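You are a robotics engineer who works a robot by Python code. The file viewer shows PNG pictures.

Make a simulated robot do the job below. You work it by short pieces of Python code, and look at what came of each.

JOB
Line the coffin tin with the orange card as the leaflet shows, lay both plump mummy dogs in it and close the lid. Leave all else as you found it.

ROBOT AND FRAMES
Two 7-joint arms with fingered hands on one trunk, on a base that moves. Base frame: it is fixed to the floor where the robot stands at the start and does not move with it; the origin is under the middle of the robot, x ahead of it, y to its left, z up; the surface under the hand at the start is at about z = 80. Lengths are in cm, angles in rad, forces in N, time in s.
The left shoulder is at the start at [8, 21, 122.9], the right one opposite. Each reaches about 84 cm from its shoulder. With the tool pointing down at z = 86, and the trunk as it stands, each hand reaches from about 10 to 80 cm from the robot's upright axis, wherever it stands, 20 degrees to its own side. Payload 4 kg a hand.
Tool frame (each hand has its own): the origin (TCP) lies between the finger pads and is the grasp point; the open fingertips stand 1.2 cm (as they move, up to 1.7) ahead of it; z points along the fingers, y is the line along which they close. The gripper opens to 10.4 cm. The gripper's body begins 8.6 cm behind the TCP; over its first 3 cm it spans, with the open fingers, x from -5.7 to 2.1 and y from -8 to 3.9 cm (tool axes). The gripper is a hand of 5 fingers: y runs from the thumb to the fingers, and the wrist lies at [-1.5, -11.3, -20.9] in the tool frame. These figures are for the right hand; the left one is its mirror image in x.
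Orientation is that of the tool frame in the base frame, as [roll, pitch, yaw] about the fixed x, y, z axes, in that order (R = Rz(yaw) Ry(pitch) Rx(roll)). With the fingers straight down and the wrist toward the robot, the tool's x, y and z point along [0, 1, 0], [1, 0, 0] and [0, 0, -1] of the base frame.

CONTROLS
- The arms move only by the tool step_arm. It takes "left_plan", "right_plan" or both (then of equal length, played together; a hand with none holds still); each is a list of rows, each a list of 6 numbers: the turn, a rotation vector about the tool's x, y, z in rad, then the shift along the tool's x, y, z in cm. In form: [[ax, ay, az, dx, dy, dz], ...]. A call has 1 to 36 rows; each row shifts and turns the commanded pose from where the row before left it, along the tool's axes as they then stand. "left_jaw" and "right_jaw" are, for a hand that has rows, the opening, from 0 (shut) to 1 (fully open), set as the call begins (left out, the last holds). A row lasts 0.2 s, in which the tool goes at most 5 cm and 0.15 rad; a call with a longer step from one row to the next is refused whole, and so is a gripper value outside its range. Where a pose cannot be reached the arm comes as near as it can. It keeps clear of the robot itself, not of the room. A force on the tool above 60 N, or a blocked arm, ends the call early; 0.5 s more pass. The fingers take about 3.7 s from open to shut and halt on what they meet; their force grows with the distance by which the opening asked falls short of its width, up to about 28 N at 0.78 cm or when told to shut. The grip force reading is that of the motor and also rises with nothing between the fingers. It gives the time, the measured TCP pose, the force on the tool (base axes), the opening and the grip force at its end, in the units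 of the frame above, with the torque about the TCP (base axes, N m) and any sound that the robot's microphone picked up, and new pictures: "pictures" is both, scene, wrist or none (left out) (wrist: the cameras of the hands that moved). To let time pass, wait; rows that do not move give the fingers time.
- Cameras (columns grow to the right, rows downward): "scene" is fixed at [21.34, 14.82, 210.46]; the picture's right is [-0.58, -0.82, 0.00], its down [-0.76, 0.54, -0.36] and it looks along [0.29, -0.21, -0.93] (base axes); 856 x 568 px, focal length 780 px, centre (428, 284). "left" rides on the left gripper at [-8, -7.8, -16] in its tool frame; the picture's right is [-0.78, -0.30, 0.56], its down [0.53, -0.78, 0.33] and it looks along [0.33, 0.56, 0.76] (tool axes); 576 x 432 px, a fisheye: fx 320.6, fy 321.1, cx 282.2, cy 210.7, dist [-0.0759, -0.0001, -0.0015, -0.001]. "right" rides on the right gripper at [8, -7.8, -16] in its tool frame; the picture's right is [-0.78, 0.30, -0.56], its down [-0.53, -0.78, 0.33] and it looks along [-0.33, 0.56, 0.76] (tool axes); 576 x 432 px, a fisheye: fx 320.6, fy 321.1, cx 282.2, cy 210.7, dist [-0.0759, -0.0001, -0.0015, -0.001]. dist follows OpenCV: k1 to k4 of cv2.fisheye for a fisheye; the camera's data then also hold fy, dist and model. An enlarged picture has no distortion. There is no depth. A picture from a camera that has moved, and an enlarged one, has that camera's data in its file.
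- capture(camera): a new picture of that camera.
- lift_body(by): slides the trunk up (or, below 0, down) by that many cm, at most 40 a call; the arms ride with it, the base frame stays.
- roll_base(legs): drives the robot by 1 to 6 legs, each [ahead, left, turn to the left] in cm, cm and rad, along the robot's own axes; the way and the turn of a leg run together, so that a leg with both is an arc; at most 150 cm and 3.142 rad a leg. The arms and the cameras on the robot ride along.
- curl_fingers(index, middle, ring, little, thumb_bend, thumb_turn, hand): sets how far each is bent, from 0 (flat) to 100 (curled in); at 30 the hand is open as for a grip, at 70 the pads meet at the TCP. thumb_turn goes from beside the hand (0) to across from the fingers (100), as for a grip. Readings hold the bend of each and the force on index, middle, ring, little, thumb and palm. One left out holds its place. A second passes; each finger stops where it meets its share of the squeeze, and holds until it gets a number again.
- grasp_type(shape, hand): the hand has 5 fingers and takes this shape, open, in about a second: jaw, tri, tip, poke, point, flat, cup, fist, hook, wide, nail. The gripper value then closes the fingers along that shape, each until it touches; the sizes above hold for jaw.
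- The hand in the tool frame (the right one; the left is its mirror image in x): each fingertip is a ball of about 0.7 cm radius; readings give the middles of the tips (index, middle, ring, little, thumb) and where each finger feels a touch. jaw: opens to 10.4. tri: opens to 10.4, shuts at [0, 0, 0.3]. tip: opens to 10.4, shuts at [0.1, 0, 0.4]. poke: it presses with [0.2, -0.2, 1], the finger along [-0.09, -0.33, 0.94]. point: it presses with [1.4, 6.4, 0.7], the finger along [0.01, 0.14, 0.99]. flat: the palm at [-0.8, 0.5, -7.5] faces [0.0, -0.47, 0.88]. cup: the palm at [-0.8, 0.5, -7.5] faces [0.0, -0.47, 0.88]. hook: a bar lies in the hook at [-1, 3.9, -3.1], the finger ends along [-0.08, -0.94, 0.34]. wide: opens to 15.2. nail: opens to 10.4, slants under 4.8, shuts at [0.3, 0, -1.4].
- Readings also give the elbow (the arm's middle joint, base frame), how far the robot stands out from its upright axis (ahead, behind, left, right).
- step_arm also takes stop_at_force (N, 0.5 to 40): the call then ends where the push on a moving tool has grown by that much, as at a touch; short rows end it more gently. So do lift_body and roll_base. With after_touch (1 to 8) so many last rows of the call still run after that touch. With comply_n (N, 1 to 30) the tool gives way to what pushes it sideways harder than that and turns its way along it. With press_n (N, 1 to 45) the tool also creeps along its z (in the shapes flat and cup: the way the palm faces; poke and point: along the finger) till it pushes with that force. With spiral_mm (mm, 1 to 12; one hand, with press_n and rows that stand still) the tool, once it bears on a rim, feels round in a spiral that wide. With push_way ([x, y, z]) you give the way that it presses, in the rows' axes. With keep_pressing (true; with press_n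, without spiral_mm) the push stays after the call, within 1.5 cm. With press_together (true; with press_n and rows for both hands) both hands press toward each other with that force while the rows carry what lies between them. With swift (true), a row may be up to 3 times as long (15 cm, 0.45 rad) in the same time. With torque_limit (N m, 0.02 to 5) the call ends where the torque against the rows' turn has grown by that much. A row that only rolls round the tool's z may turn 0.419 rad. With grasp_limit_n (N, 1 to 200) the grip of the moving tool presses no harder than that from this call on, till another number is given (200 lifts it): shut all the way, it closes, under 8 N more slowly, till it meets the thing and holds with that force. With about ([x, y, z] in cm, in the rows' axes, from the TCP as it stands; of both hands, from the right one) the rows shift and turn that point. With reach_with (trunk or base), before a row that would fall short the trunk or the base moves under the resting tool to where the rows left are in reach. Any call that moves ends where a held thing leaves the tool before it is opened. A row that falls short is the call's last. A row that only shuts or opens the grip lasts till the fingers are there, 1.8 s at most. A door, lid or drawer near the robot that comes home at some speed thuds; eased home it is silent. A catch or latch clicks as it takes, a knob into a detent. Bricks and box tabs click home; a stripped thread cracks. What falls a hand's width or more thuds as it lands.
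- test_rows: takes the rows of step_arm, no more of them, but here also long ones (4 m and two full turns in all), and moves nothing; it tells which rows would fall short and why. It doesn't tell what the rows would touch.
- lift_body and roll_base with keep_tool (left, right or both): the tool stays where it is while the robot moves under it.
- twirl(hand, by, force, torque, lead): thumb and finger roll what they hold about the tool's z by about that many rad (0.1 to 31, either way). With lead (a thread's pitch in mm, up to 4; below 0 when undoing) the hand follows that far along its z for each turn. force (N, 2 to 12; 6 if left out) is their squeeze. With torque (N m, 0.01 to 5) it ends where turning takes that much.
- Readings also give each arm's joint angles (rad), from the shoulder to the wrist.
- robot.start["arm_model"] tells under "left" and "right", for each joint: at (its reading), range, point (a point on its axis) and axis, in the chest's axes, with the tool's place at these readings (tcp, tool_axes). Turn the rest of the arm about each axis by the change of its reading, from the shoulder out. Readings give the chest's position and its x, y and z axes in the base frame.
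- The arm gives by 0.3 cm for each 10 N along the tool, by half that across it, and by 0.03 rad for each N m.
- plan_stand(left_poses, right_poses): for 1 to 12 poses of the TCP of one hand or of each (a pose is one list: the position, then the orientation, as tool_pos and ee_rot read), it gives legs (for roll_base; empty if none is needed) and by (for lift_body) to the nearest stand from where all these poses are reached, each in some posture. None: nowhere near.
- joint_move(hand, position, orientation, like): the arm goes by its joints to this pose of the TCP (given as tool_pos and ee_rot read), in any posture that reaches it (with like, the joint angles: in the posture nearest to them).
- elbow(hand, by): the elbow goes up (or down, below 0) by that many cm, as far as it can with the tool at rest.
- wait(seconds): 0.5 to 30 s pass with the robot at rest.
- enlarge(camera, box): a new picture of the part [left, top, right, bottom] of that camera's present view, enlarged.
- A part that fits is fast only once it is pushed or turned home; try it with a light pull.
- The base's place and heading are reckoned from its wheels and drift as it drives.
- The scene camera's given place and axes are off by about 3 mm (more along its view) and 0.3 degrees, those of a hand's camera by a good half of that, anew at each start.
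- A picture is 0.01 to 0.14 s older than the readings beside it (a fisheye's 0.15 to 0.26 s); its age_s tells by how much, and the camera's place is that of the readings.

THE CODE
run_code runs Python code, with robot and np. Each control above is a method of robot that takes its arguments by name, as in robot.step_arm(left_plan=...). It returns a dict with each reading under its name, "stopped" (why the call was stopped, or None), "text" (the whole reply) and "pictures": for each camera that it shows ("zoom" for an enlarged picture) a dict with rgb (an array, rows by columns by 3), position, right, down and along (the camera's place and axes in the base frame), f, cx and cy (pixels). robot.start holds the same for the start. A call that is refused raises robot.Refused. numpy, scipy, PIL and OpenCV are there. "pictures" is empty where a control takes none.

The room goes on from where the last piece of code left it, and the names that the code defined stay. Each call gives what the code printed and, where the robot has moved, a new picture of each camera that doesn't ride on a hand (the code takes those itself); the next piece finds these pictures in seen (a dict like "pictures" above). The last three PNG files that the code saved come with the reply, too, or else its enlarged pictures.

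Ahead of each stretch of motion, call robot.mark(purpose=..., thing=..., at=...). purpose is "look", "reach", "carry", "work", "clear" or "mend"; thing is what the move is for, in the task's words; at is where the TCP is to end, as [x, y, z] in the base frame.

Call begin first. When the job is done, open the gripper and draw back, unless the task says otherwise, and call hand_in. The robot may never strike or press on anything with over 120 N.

Request:
begin()

```text
The code runs in /workdir/runs/start0.
clock: 0.0
left_tool_pos: [36.96, 21.43, 98.82]
left_ee_rot: [-3.139, -0.001, 1.57]
left_wrist_force: [-0.4, -0.2, -0.8]
left_wrist_torque: [0.0, 0.05, 0.0]
left_grip_width: 10.37
left_grasp_force: 0.0
left_shape: jaw
left_bend: [30.0, 30.0, 30.0, 30.0, 30.0, 97.0]
left_finger forces: [0.1, 0.0, 0.0, 0.0, 0.0, 0.1]
left_fingertips: [[-0.54, 5.84, 0.27], [1.07, 5.9, 0.42], [2.86, 5.98, 0.0], [4.29, 5.69, -1.9], [0.04, -5.9, 0.19]]
left_joint angles: [-0.003, 0.201, 0.124, 2.409, 0.056, -1.963, -0.089]
left_elbow: [12.14, 20.91, 93.14]
right_tool_pos: [55.28, -18.83, 93.42]
right_ee_rot: [-3.139, 0.0, 1.571]
right_wrist_force: [-0.6, -0.6, 0.2]
right_wrist_torque: [-0.02, -0.01, -0.01]
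right_grip_width: 10.4
right_grasp_force: 0.0
right_shape: jaw
right_bend: [30.0, 30.0, 30.0, 30.0, 30.0, 97.0]
right_finger forces: [0.1, 0.1, 0.0, 0.0, 0.0, 0.0]
right_fingertips: [[0.59, 5.8, 0.35], [-1.03, 5.9, 0.32], [-2.83, 5.91, 0.0], [-4.29, 5.73, -1.95], [0.06, -5.91, 0.2]]
right_joint angles: [-0.075, 0.489, 0.072, 1.696, -0.033, -1.538, -0.01]
right_elbow: [20.16, -19.62, 95.5]
trunk travel left (down, up): [-60.4, 23.6]
robot x, y, heading: [0.09, -0.07, -0.002]
stands out: [62.8, 27.0, 27.8, 27.9]
chest position: [0.27, 0.08, 122.87]
chest axes: [[1.0, 0.0, -0.0021], [0.0, 1.0, -0.0001], [0.0021, 0.0001, 1.0]]
at 0 s; pictures: scene
```

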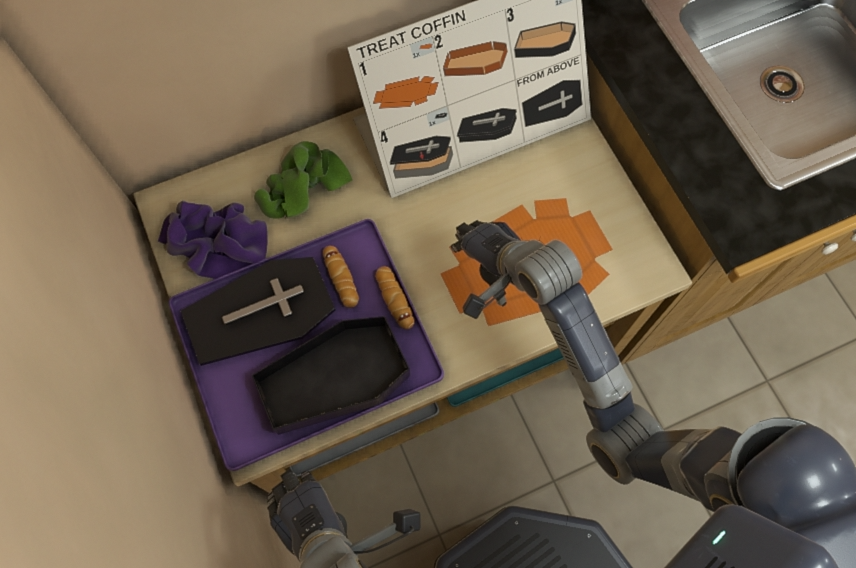

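```python
from PIL import Image
import os, json
def save(p,name):
    Image.fromarray(np.asarray(p['rgb']).astype(np.uint8)).save(name)
print(robot.start.keys())
r=robot.enlarge(camera='scene',box=[340,0,610,200]); save(r['pictures']['zoom'],'leaf.png')
print({k:v for k,v in r['pictures']['zoom'].items() if k!='rgb'}, r['pictures']['zoom']['rgb'].shape)
r=robot.enlarge(camera='scene',box=[160,210,460,480]); save(r['pictures']['zoom'],'tray.png')
r=robot.enlarge(camera='scene',box=[420,170,640,340]); save(r['pictures']['zoom'],'card.png')
print(robot.start['arm_model'])
```

```text
dict_keys(['stopped', 'text', 'clock', 'left_tool_pos', 'left_ee_rot', 'left_wrist_force', 'left_wrist_torque', 'left_grip_width', 'left_grasp_force', 'left_shape', 'left_bend', 'left_finger forces', 'left_fingertips', 'left_joint angles', 'left_elbow', 'right_tool_pos', 'right_ee_rot', 'right_wrist_force', 'right_wrist_torque', 'right_grip_width', 'right_grasp_force', 'right_shape', 'right_bend', 'right_finger forces', 'right_fingertips', 'right_joint angles', 'right_elbow', 'trunk travel left (down, up)', 'robot x, y, heading', 'stands out', 'chest position', 'chest axes', 'pictures', 'arm_model'])
{'position': array([ 21.34,  14.82, 210.46]), 'right': array([-0.5773, -0.8165,  0.    ]), 'down': array([-0.7616,  0.5385, -0.3606]), 'along': array([ 0.2945, -0.2082, -0.9327]), 'f': 2216.0, 'cx': 294.5, 'cy': 806.6, 'age_s': 0.047} (568, 856, 3)
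{'left': {'at': [-0.00332, 0.20019, 0.12444, 2.40838, 0.05603, -1.96384, -0.08814], 'range': [[-1.8675, 1.8675], [-1.15192, 2.16421], [-2.56563, 2.56563], [0.03491, 2.56563], [-2.86234, 2.86234], [-2.00713, 2.00713], [-3.00197, 3.00197]], 'point': [[7.73, 20.99, 7.03], [7.74, 20.99, 0.03], [9.55, 20.99, -8.79], [11.82, 20.73, -29.76], [14.92, 21.33, -20.48], [25.16, 22.99, -2.91], [29.39, 22.99, -8.48]], 'axis': [[-0.0021, -0.0001, 1.0], [-0.0033, -1.0, -0.0001], [-0.2008, 0.0006, 0.9796], [0.1183, -0.9927, 0.0248], [-0.5016, -0.0813, -0.8612], [0.0702, -0.9961, 0.0532], [-0.6044, -0.0001, 0.7967]], 'slides': [False, False, False, False, False, False, False], 'tcp': [36.57, 21.49, -23.79], 'tool_axes': [[0.0, 1.0, 0.0001], [1.0, 0.0, 0.0032], [0.0032, 0.0001, -1.0]]}, 'right': {'at': [-0.07435, 0.48939, 0.07191, 1.69663, -0.03334, -1.53798, -0.01065], 'range': [[-1.8675, 1.8675], [-1.15192, 2.16421], [-2.56563, 2.56563], [0.03491, 2.56563], [-2.86234, 2.86234], [-2.00713, 2.00713], [-3.00197, 3.00197]], 'point': [[7.73, -21.01, 7.02], [7.74, -21.01, 0.02], [11.98, -20.69, -7.91], [20.1, -19.95, -27.37], [26.78, -20.12, -20.19], [43.43, -20.34, -8.4], [47.66, -20.33, -13.98]], 'axis': [[0.0021, 0.0001, -1.0], [0.0743, -0.9972, 0.0001], [0.4707, 0.035, -0.8816], [0.0109, -0.9994, -0.0339], [0.8161, -0.0107, 0.5777], [-0.0084, -0.9999, -0.0066], [0.6042, 0.0002, -0.7968]], 'slides': [False, False, False, False, False, False, False], 'tcp': [54.84, -18.83, -29.29], 'tool_axes': [[0.0, 1.0, 0.0002], [1.0, 0.0, 0.003], [0.003, 0.0002, -1.0]]}}
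at 0 s; pictures: leaf.png, tray.png, card.png
```

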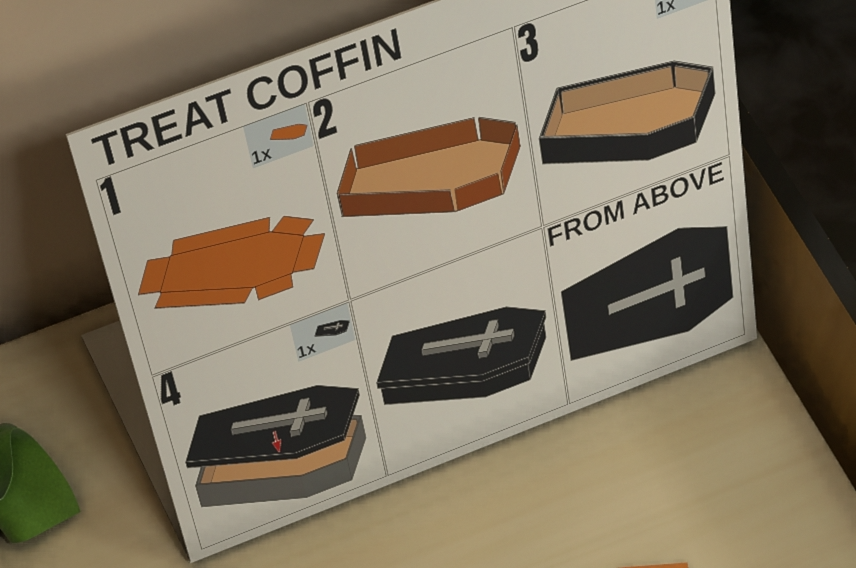

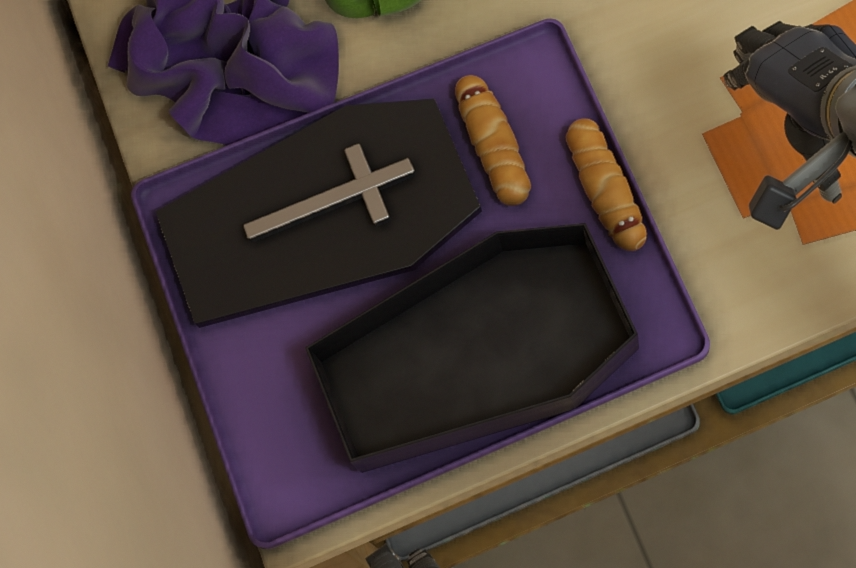

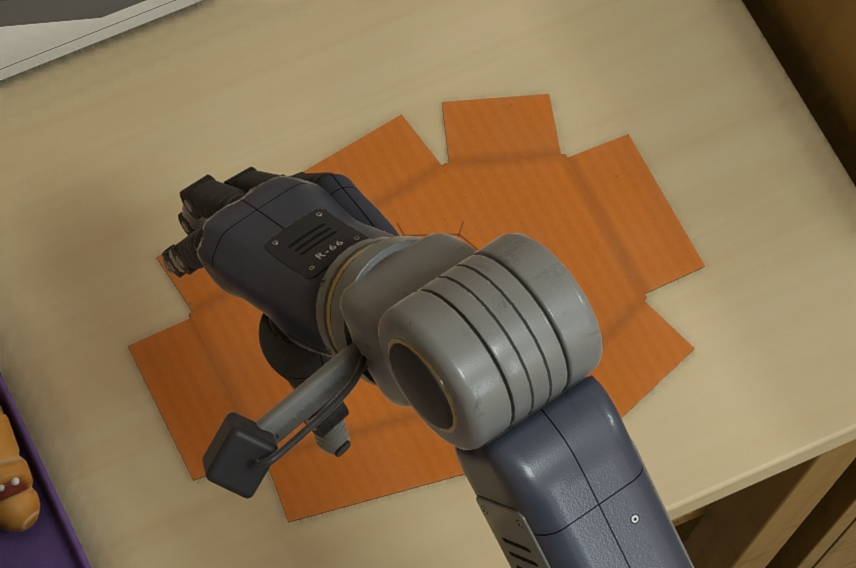

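```python
r=robot.capture(camera='right'); pr0=r['pictures']['right']; save(pr0,'r.png')
print({k:v for k,v in pr0.items() if k!='rgb'})
r=robot.capture(camera='left'); pl0=r['pictures']['left']; save(pl0,'l.png')
print({k:v for k,v in pl0.items() if k!='rgb'})
r=robot.capture(camera='scene'); ps0=r['pictures']['scene']
print({k:v for k,v in ps0.items() if k!='rgb'})
r=robot.enlarge(camera='scene',box=[470,200,570,270]); save(r['pictures']['zoom'],'card.png')
```

```text
{'position': array([ 47.4 , -10.79, 109.42]), 'right': array([ 0.2966, -0.7763,  0.5563]), 'down': array([-0.7777, -0.5344, -0.331 ]), 'along': array([ 0.5542, -0.3345, -0.7622]), 'f': 320.6, 'cx': 282.2, 'cy': 210.7, 'fy': 321.1, 'dist': array([-0.0759, -0.0001, -0.0015, -0.001 ]), 'model': 'fisheye', 'age_s': 0.226}
{'position': array([ 29.23,  13.55, 114.97]), 'right': array([-0.2947, -0.7771, -0.5561]), 'down': array([-0.7778,  0.5332, -0.3328]), 'along': array([ 0.5551,  0.3344, -0.7615]), 'f': 320.6, 'cx': 282.2, 'cy': 210.7, 'fy': 321.1, 'dist': array([-0.0759, -0.0001, -0.0015, -0.001 ]), 'model': 'fisheye', 'age_s': 0.223}
{'position': array([ 21.34,  14.82, 210.46]), 'right': array([-0.5773, -0.8165,  0.    ]), 'down': array([-0.7616,  0.5385, -0.3606]), 'along': array([ 0.2945, -0.2082, -0.9327]), 'f': 780.3, 'cx': 428.0, 'cy': 284.0, 'age_s': 0.047}
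at 0 s; pictures: r.png, l.png, card.png
```

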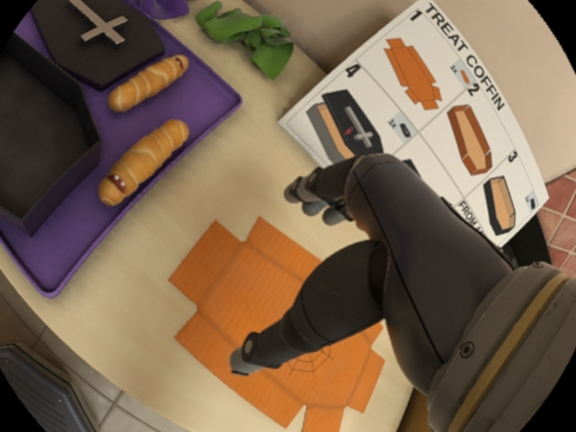

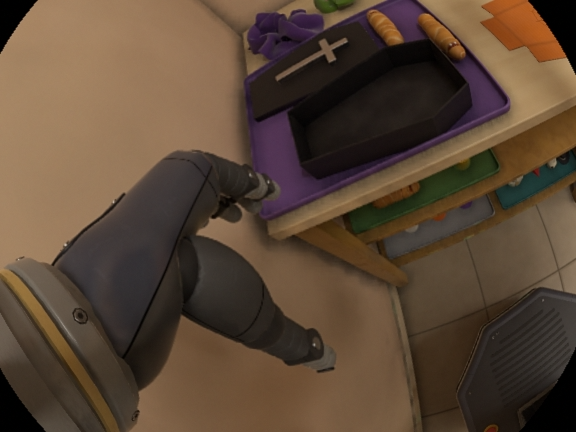

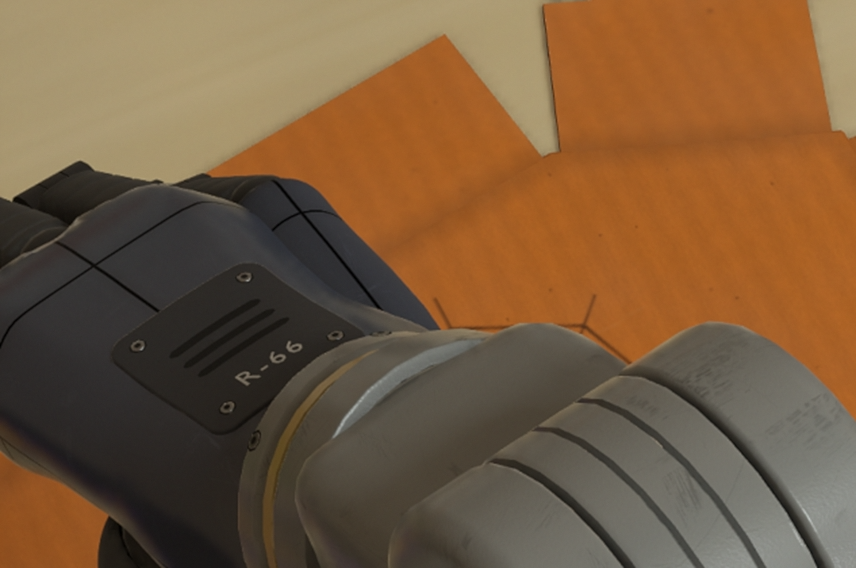

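```python
import cv2
from scipy.spatial.transform import Rotation as Rot
def ray(p,u,v):
    if p.get('model')=='fisheye':
        K=np.array([[p['f'],0,p['cx']],[0,p['fy'],p['cy']],[0,0,1]])
        xy=cv2.fisheye.undistortPoints(np.array([[[u,v]]],float),K,np.array(p['dist'],float))[0,0]
    else:
        xy=[(u-p['cx'])/p['f'],(v-p['cy'])/p.get('fy',p['f'])]
    d=np.array(p['right'])*xy[0]+np.array(p['down'])*xy[1]+np.array(p['along'])
    return np.array(p['position'],float),d/np.linalg.norm(d)
def onz(p,u,v,z):
    o,d=ray(p,u,v); return o+d*(z-o[2])/d[2]
def proj(p,P):
    P=np.atleast_2d(np.array(P,float))-np.array(p['position'])
    c=np.stack([P@np.array(p['right']),P@np.array(p['down']),P@np.array(p['along'])],1)
    if p.get('model')=='fisheye':
        r=np.hypot(c[:,0],c[:,1]); th=np.arctan2(r,c[:,2]); k=p['dist']
        td=th*(1+k[0]*th**2+k[1]*th**4+k[2]*th**6+k[3]*th**8)
        s=td/np.maximum(r,1e-9)
        return np.stack([p['cx']+p['f']*c[:,0]*s,p['cy']+p['fy']*c[:,1]*s],1)
    return np.stack([p['cx']+p['f']*c[:,0]/c[:,2],p['cy']+p.get('fy',p['f'])*c[:,1]/c[:,2]],1)
def tri(*obs):
    A=np.zeros((3,3));b=np.zeros(3);rs=[]
    for p,u,v in obs:
        o,d=ray(p,u,v);M=np.eye(3)-np.outer(d,d);A+=M;b+=M@o;rs.append((o,M))
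    X=np.linalg.solve(A,b)
    return X.round(2),[round(float(np.linalg.norm(M@(X-o))),2) for o,M in rs]
def ortho(p,x0,x1,y0,y1,z,s=20,grid=5,name=None,gain=1.0):
    # picture up = +x, picture right = -y
    H=int((x1-x0)*s);W=int((y1-y0)*s)
    xs=x1-(np.arange(H))/s; ys=y1-(np.arange(W))/s
    X,Y=np.meshgrid(xs,ys,indexing='ij')
    uv=proj(p,np.stack([X.ravel(),Y.ravel(),np.full(X.size,z)],1)).astype(np.float32)
    im=cv2.remap(np.asarray(p['rgb']).astype(np.uint8),uv[:,0].reshape(H,W),uv[:,1].reshape(H,W),cv2.INTER_CUBIC)
    if gain!=1: im=(255*(im/255.)**(1/gain)).astype(np.uint8)
    im=im.copy()
    if grid:
        ov=im.copy()
        for x in np.arange(np.ceil(x0/grid)*grid,x1,grid):
            cv2.line(ov,(0,int((x1-x)*s)),(W,int((x1-x)*s)),(0,255,255),1); cv2.putText(im,'%g'%x,(2,int((x1-x)*s)-2),0,0.45,(255,255,255),1);cv2.putText(ov,'%g'%x,(2,int((x1-x)*s)-2),0,0.45,(255,255,255),1)
        for y in np.arange(np.ceil(y0/grid)*grid,y1,grid):
            cv2.line(ov,(int((y1-y)*s),0),(int((y1-y)*s),H),(0,255,255),1); cv2.putText(im,'%g'%y,(int((y1-y)*s)+2,12),0,0.45,(255,255,255),1);cv2.putText(ov,'%g'%y,(int((y1-y)*s)+2,12),0,0.45,(255,255,255),1)
        im=cv2.addWeighted(im,0.7,ov,0.3,0)
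    if name: Image.fromarray(im).save(name)
    return im
def zoom(cam,box,name=None,gain=1.0):
    p=robot.enlarge(camera=cam,box=[int(b) for b in box])['pictures']['zoom']
    if name:
        im=np.asarray(p['rgb']).astype(np.uint8)
        if gain!=1: im=(255*(im/255.)**(1/gain)).astype(np.uint8)
        Image.fromarray(im).save(name)
    return p
ortho(ps0,30,95,-50,45,80,s=11,name='o.png')
zt=zoom('scene',[240,305,420,445],'zt.png',1.8)
ztl=zoom('left',[275,25,485,190],'ztl.png',1.8)
```

```text
at 0 s; pictures: o.png, zt.png, ztl.png
```

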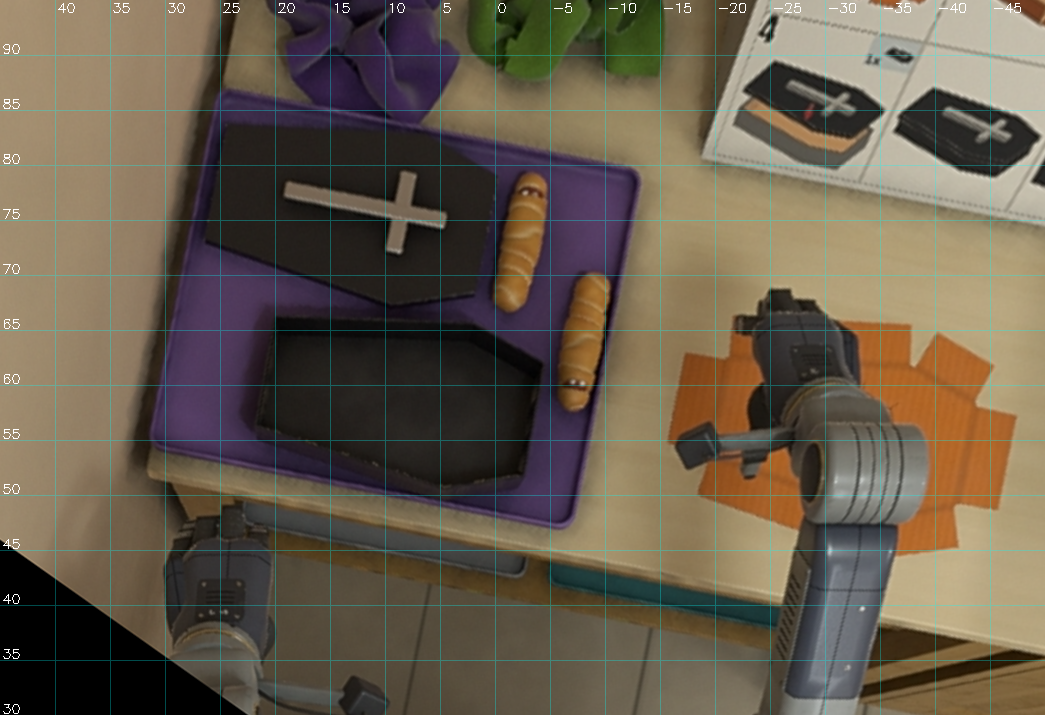

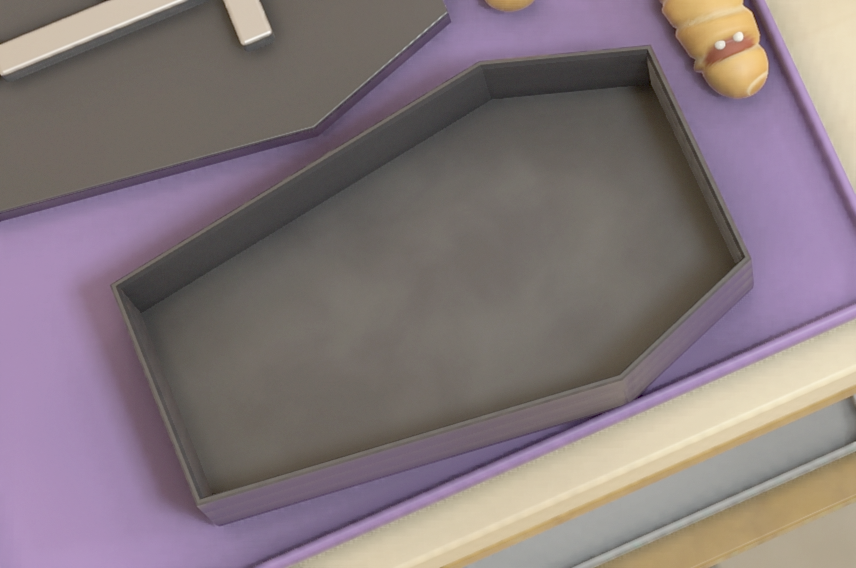

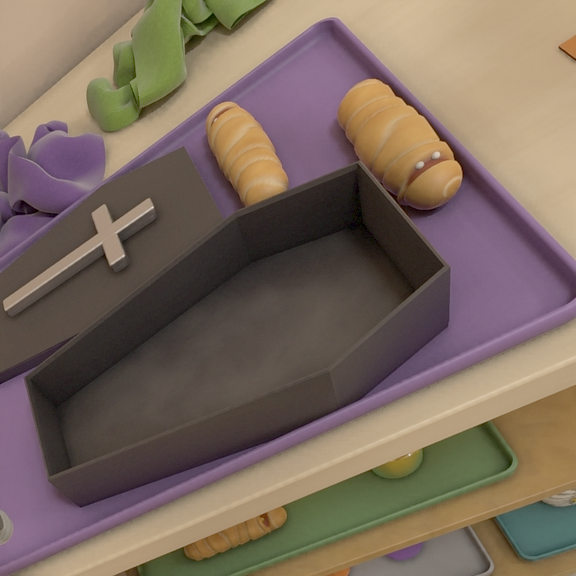

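```python
S={'footfar':(112,286),'shfar':(480,62),'headfar':(650,46),'headnear':(751,259),'shnear':(623,379),'footnear':(198,503)}
L={'footfar':(25,378),'shfar':(234,211),'headfar':(360,160),'headnear':(450,267),'shnear':(331,372),'footnear':(49,479)}
for k in S: print(k,tri((zt,*S[k]),(ztl,*L[k])))
print('bottom outer footnear',tri((zt,216,526),(ztl,80,506)))
print('bottom outer headnear',tri((zt,752,288),(ztl,449,326)))
print('bottom inner shfar',tri((zt,492,98),(ztl,249,260)))
print('bottom inner headfar',tri((zt,648,85),(ztl,360,221)))
zs=zoom('left',[335,140,576,270],'zs.png',1.3)
zr=zoom('right',[160,200,400,432],'zr.png',1.0)
zr2=zoom('right',[0,0,250,250],'zr2.png',1.5)
```

```text
footfar (array([64.14, 19.99, 85.9 ]), [0.2, 0.2])
shfar (array([63.66,  2.74, 85.95]), [0.26, 0.26])
headfar (array([60.27, -3.46, 85.78]), [0.26, 0.26])
headnear (array([50.46, -1.76, 85.49]), [0.24, 0.24])
shnear (array([49.31,  5.24, 85.41]), [0.21, 0.21])
footnear (array([54.59, 21.66, 85.97]), [0.16, 0.16])
bottom outer footnear (array([54.56, 21.73, 81.55]), [0.1, 0.1])
bottom outer headnear (array([50.44, -1.72, 80.92]), [0.21, 0.21])
bottom inner shfar (array([63.38,  2.86, 81.94]), [0.32, 0.32])
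bottom inner headfar (array([60.12, -2.96, 81.8 ]), [0.29, 0.29])
at 0 s; pictures: zs.png, zr.png, zr2.png
```

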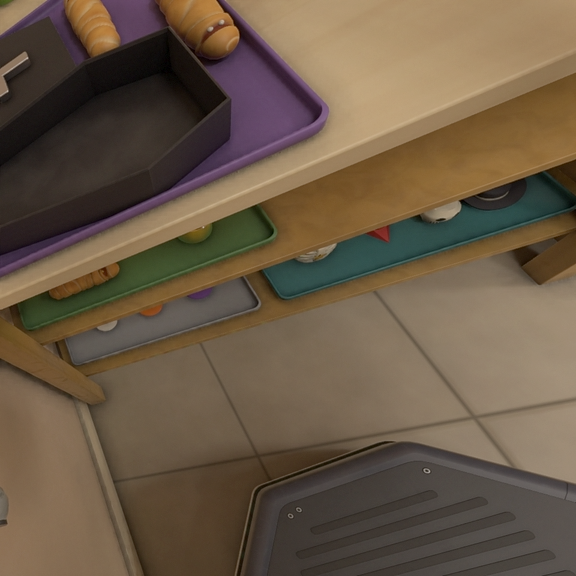

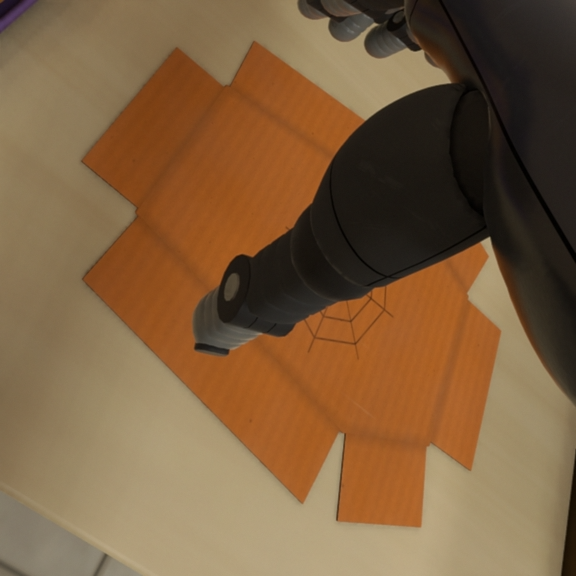

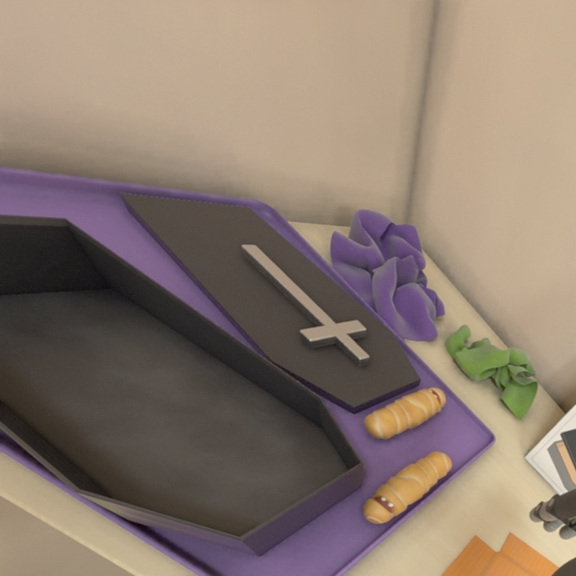

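```python
zc=zoom('scene',[420,170,640,340])
SC={'footflapfar':(129,346),'footflapnear':(194,480),'notchfootfar':(191,316),'longfar_foot':(157,257),'longnear_foot':(288,521),'headflap_far':(628,134),'headflap_near':(704,266),'notch_headnear':(646,296),'notch_headfar':(565,155),'shnear_head':(694,349),'shfar_head':(549,94)}
RC={'footflapfar':(177,47),'footflapnear':(82,161),'notchfootfar':(227,86),'longfar_foot':(254,41),'longnear_foot':(83,279),'headflap_far':(501,331),'headflap_near':(471,470),'notch_headnear':(429,445),'notch_headfar':(468,297),'shnear_head':(421,527),'shfar_head':(489,256)}
for k in SC: print(k,tri((zc,*SC[k]),(zr,*RC[k])), onz(zc,*SC[k],80).round(2), onz(zr,*RC[k],80).round(2))
R2={'footfar':(66,219),'shfar':(322,399),'headfar':(362,462),'headnear':(242,538),'shnear':(78,491)}
for k in R2: print(k,tri((zt,*S[k]),(zr2,*R2[k])),tri((ztl,*L[k]),(zr2,*R2[k])),tri((zt,*S[k]),(ztl,*L[k]),(zr2,*R2[k])))
z1=zoom('left',[365,170,430,220],'z1.png',1.3)
z2=zoom('scene',[310,235,430,335],'z2.png',1.0)
z3=zoom('scene',[170,245,345,370],'z3.png',1.6)
```

```text
footflapfar (array([ 62.58, -16.93,  80.8 ]), [0.18, 0.18]) [ 62.88 -17.31  80.  ] [ 62.94 -16.92  80.  ]
footflapnear (array([ 53.57, -14.65,  84.34]), [0.0, 0.0]) [ 54.69 -15.67  80.  ] [ 54.64 -15.32  80.  ]
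notchfootfar (array([ 62.34, -20.87,  80.2 ]), [0.15, 0.15]) [ 62.36 -21.07  80.  ] [ 62.48 -20.79  80.  ]
longfar_foot (array([ 66.3 , -21.44,  79.99]), [0.17, 0.17]) [ 66.26 -21.61  80.  ] [ 66.31 -21.26  80.  ]
longnear_foot (array([ 49.77, -17.95,  81.03]), [0.14, 0.14]) [ 49.99 -18.36  80.  ] [ 49.86 -18.06  80.  ]
headflap_far (array([ 57.19, -47.39,  80.03]), [0.01, 0.01]) [ 57.18 -47.4   80.  ] [ 57.21 -47.43  80.  ]
headflap_near (array([ 48.56, -45.63,  80.09]), [0.01, 0.01]) [ 48.59 -45.67  80.  ] [ 48.56 -45.73  80.  ]
notch_headnear (array([ 49.  , -41.96,  79.92]), [0.06, 0.06]) [ 49.04 -41.95  80.  ] [ 48.95 -41.85  80.  ]
notch_headfar (array([ 58.23, -43.75,  79.94]), [0.02, 0.02]) [ 58.2  -43.72  80.  ] [ 58.23 -43.68  80.  ]
shnear_head (array([ 45.11, -42.02,  80.08]), [0.03, 0.03]) [ 45.15 -42.07  80.  ] [ 45.08 -42.09  80.  ]
shfar_head (array([ 61.73, -45.35,  80.04]), [0.07, 0.07]) [ 61.67 -45.38  80.  ] [ 61.82 -45.4   80.  ]
footfar (array([64.15, 19.84, 85.66]), [0.11, 0.11]) (array([64.3 , 20.2 , 85.52]), [0.16, 0.16]) (array([64.2 , 20.  , 85.67]), [0.19, 0.25, 0.15])
shfar (array([63.55,  2.52, 85.72]), [0.11, 0.11]) (array([63.81,  2.82, 85.58]), [0.26, 0.26]) (array([63.68,  2.68, 85.72]), [0.22, 0.35, 0.22])
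headfar (array([59.88, -3.55, 86.34]), [0.1, 0.1]) (array([60.22, -3.26, 85.78]), [0.15, 0.15]) (array([60.14, -3.4 , 85.89]), [0.27, 0.27, 0.12])
headnear (array([50.25, -1.86, 86.04]), [0.07, 0.07]) (array([50.46, -1.59, 85.54]), [0.11, 0.11]) (array([50.38, -1.71, 85.63]), [0.24, 0.24, 0.03])
shnear (array([49.14,  5.09, 85.82]), [0.01, 0.01]) (array([49.25,  5.4 , 85.46]), [0.1, 0.1]) (array([49.22,  5.27, 85.56]), [0.2, 0.22, 0.05])
at 0 s; pictures: z1.png, z2.png, z3.png
```

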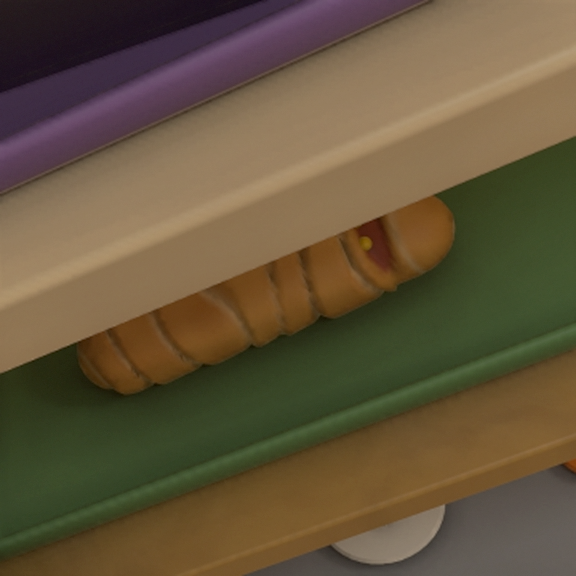

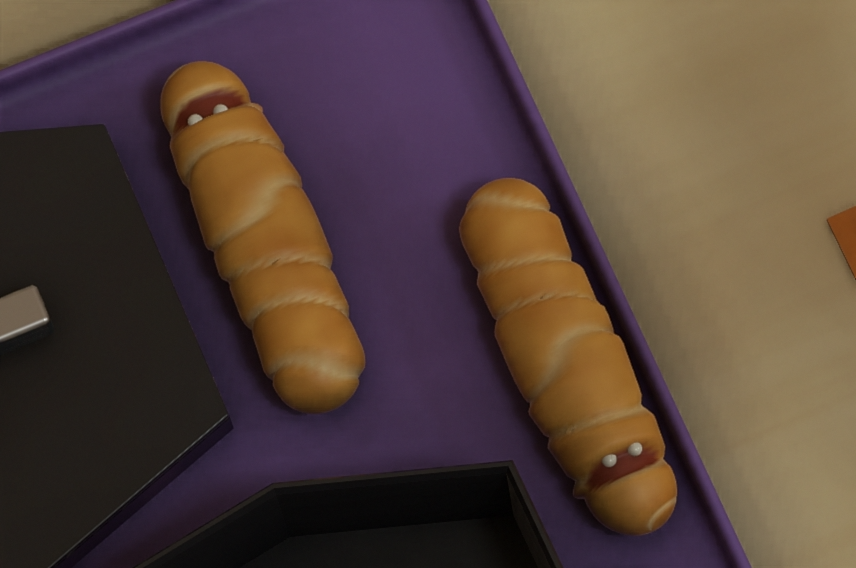

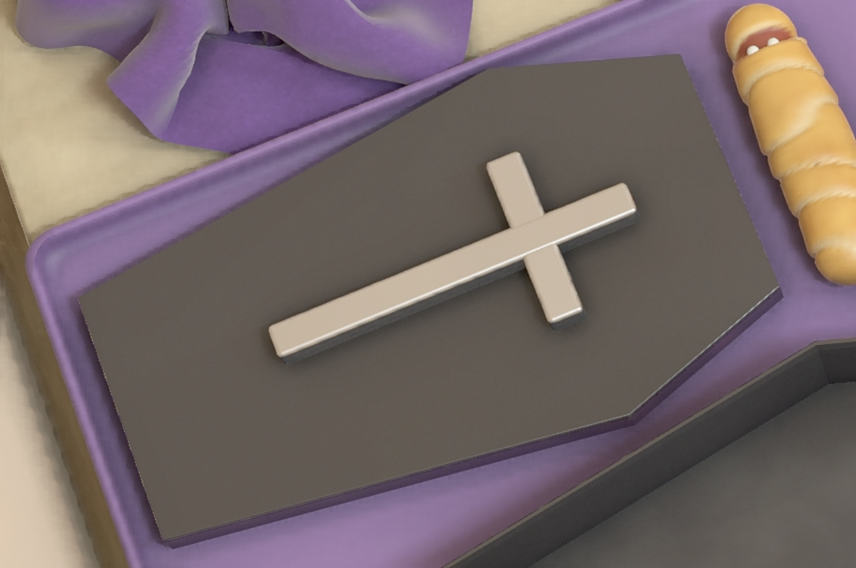

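```python
za=zoom('left',[470,0,576,70],'za.png',1.0)
zb=zoom('right',[160,255,240,350],'zb.png',1.0)
zd=zoom('right',[265,370,345,432],'zd.png',1.0)
```

```text
at 0 s; pictures: za.png, zb.png, zd.png
```

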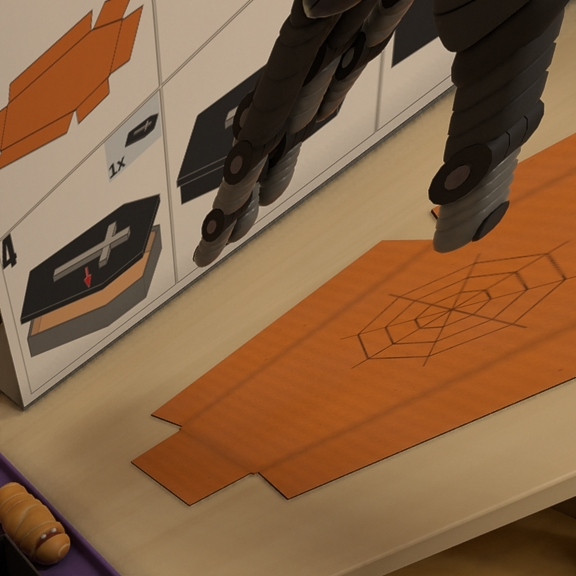

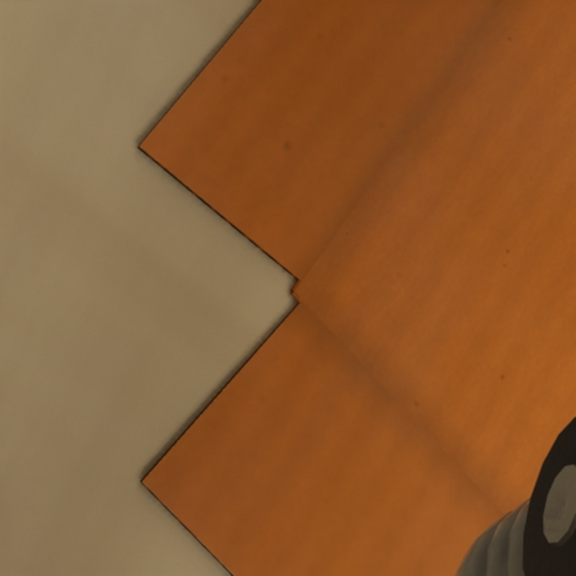

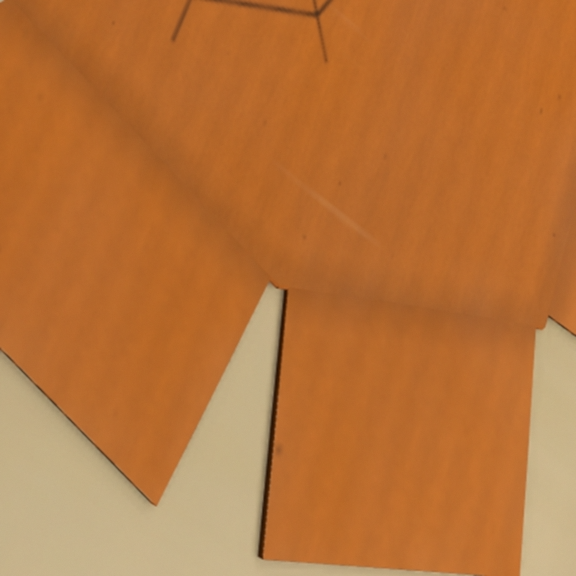

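```python
zc=zoom('scene',[425,180,665,385])
ortho(zc,35,70,-52,-10,80,s=24,grid=5,name='o1.png')
ortho(zr,35,70,-52,-10,80,s=24,grid=5,name='o2.png')
for k,uv in {'notch foot near':(136,211),'notch foot far':(227,86),'notch sh near':(341,433),'longnear foot':(83,279),'longnear sh':(303,503),'shnear sh':(338,521),'notch head near':(429,445),'notch head far':(468,297)}.items():
    print(k,onz(zr,*uv,80.05).round(2))
print('notch sh far',onz(zoom('scene',[420,170,640,340]),444,164,80.05).round(2))
print(tri((zr,83,279),(za,289,498)),tri((zr,82,161),(za,190,505)),tri((zr,177,47),(za,131,462)),tri((zr,254,41),(za,151,415)))
zh=zoom('left',[500,0,576,60],'zh.png',1.6)
```

```text
notch foot near [ 53.61 -18.96  80.05]
notch foot far [ 62.45 -20.77  80.05]
notch sh near [ 47.88 -35.01  80.05]
longnear foot [ 49.85 -18.05  80.05]
longnear sh [ 44.48 -33.54  80.05]
shnear sh [ 44.22 -36.02  80.05]
notch head near [ 48.94 -41.79  80.05]
notch head far [ 58.21 -43.63  80.05]
notch sh far [ 61.63 -37.87  80.05]
(array([ 49.94, -17.76,  80.75]), [0.19, 0.19]) (array([ 54.66, -15.11,  80.63]), [0.21, 0.21]) (array([ 62.89, -16.72,  80.49]), [0.22, 0.22]) (array([ 66.2 , -20.96,  80.53]), [0.24, 0.24])
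at 0 s; pictures: o1.png, o2.png, zh.png
```

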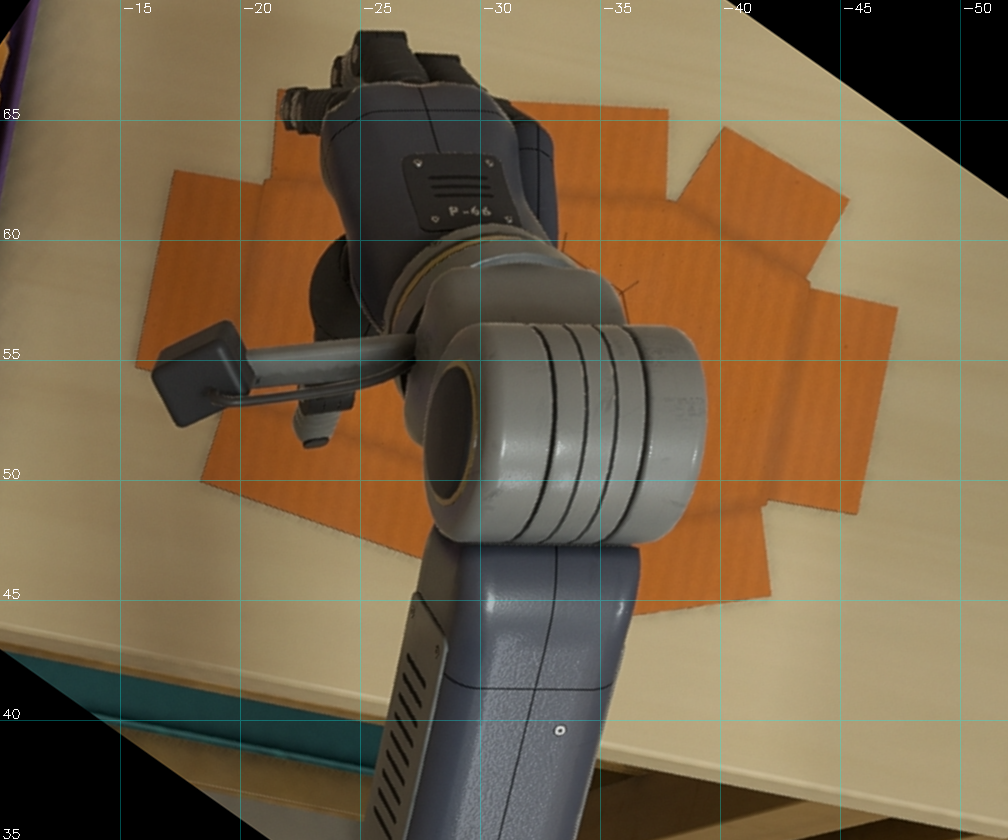

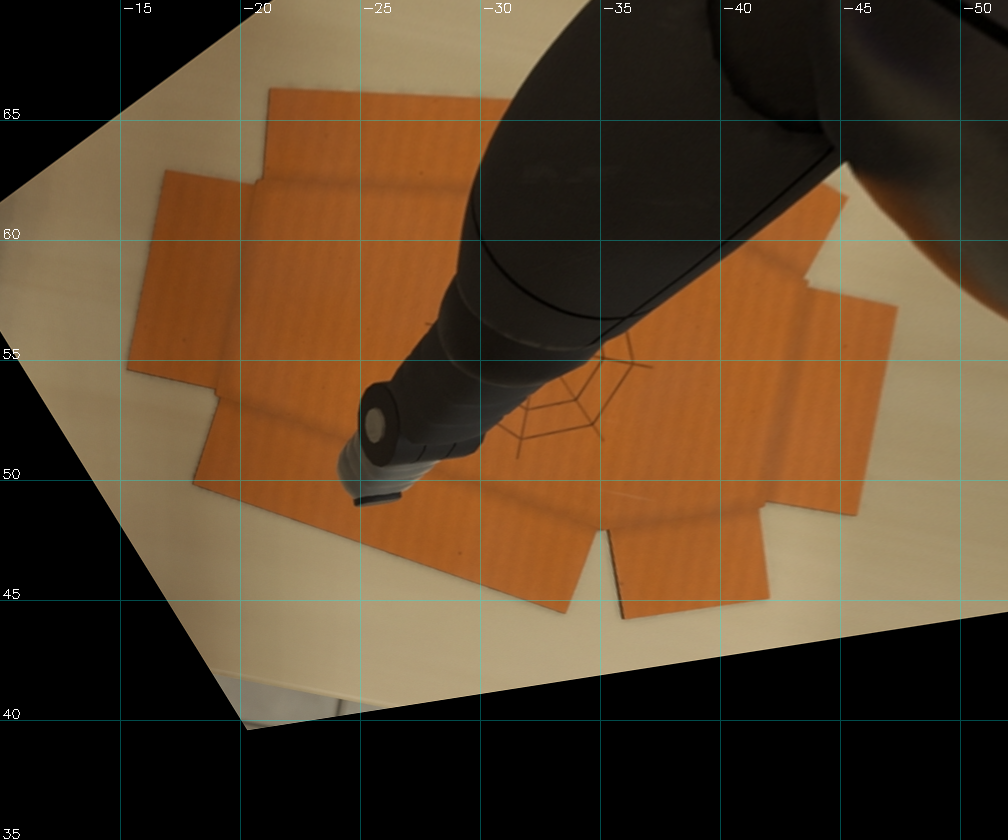

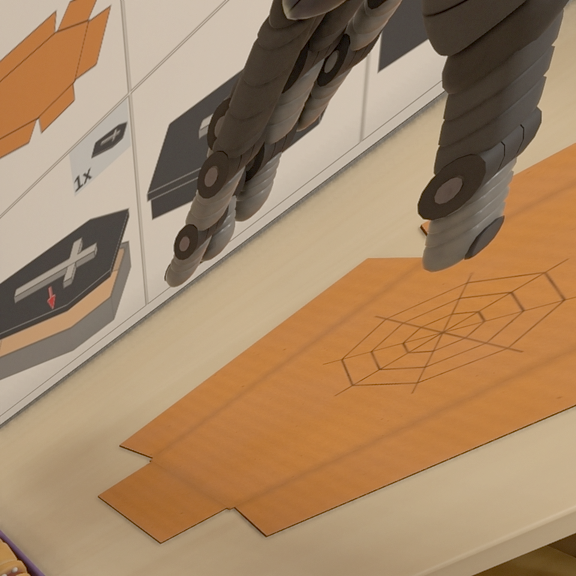

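```python
def patch(cam,P,half=1.5,s=100,gain=1.0,pic=None):
    base={'scene':lambda:robot.capture(camera='scene')['pictures']['scene']}.get(cam,lambda:robot.capture(camera=cam)['pictures'][cam])() if pic is None else pic
    u,v=proj(base,P)[0]
    w,h=(71,47) if cam=='scene' else (36,36)
    H,W=base['rgb'].shape[:2]
    u=min(max(u,w),W-w);v=min(max(v,h),H-h)
    z=zoom(cam,[u-w,v-h,u+w,v+h])
    im=ortho(z,P[0]-half,P[0]+half,P[1]-half,P[1]+half,P[2],s=s,grid=0.5 if half<=2 else 1,gain=gain)
    n=int(2*half*s)-2
    return im[:n,:n]
def sheet(ims,name,n=3):
    while len(ims)%n: ims.append(np.zeros_like(ims[0]))
    rows=[np.hstack([np.pad(i,((2,2),(2,2),(0,0))) for i in ims[k:k+n]]) for k in range(0,len(ims),n)]
    Image.fromarray(np.vstack(rows)).save(name)
order=['footfar','shfar','headfar','footnear','shnear','headnear']
sheet([patch('scene',onz(zt,*S[k],85.6),gain=2.0,pic=ps0,s=120) for k in order],'tin.png')
sheet([patch('scene',np.array(p+(80.05,)),pic=ps0,s=120) for p in [(62.4,-21),(61.6,-37.9),(58.2,-43.7),(62.9,-17.3),(57.2,-47.4),(49,-41.9)]],'cardc.png')
LID={'footfar':(77,298),'shfar':(489,69),'headfar':(680,55),'footnear':(163,540),'shnear':(630,415),'headnear':(780,286)}
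sheet([patch('scene',onz(z3,*LID[k],82.0),gain=2.0,pic=ps0,s=120) for k in order],'lidc.png')
```

```text
at 0 s; pictures: tin.png, cardc.png, lidc.png
```

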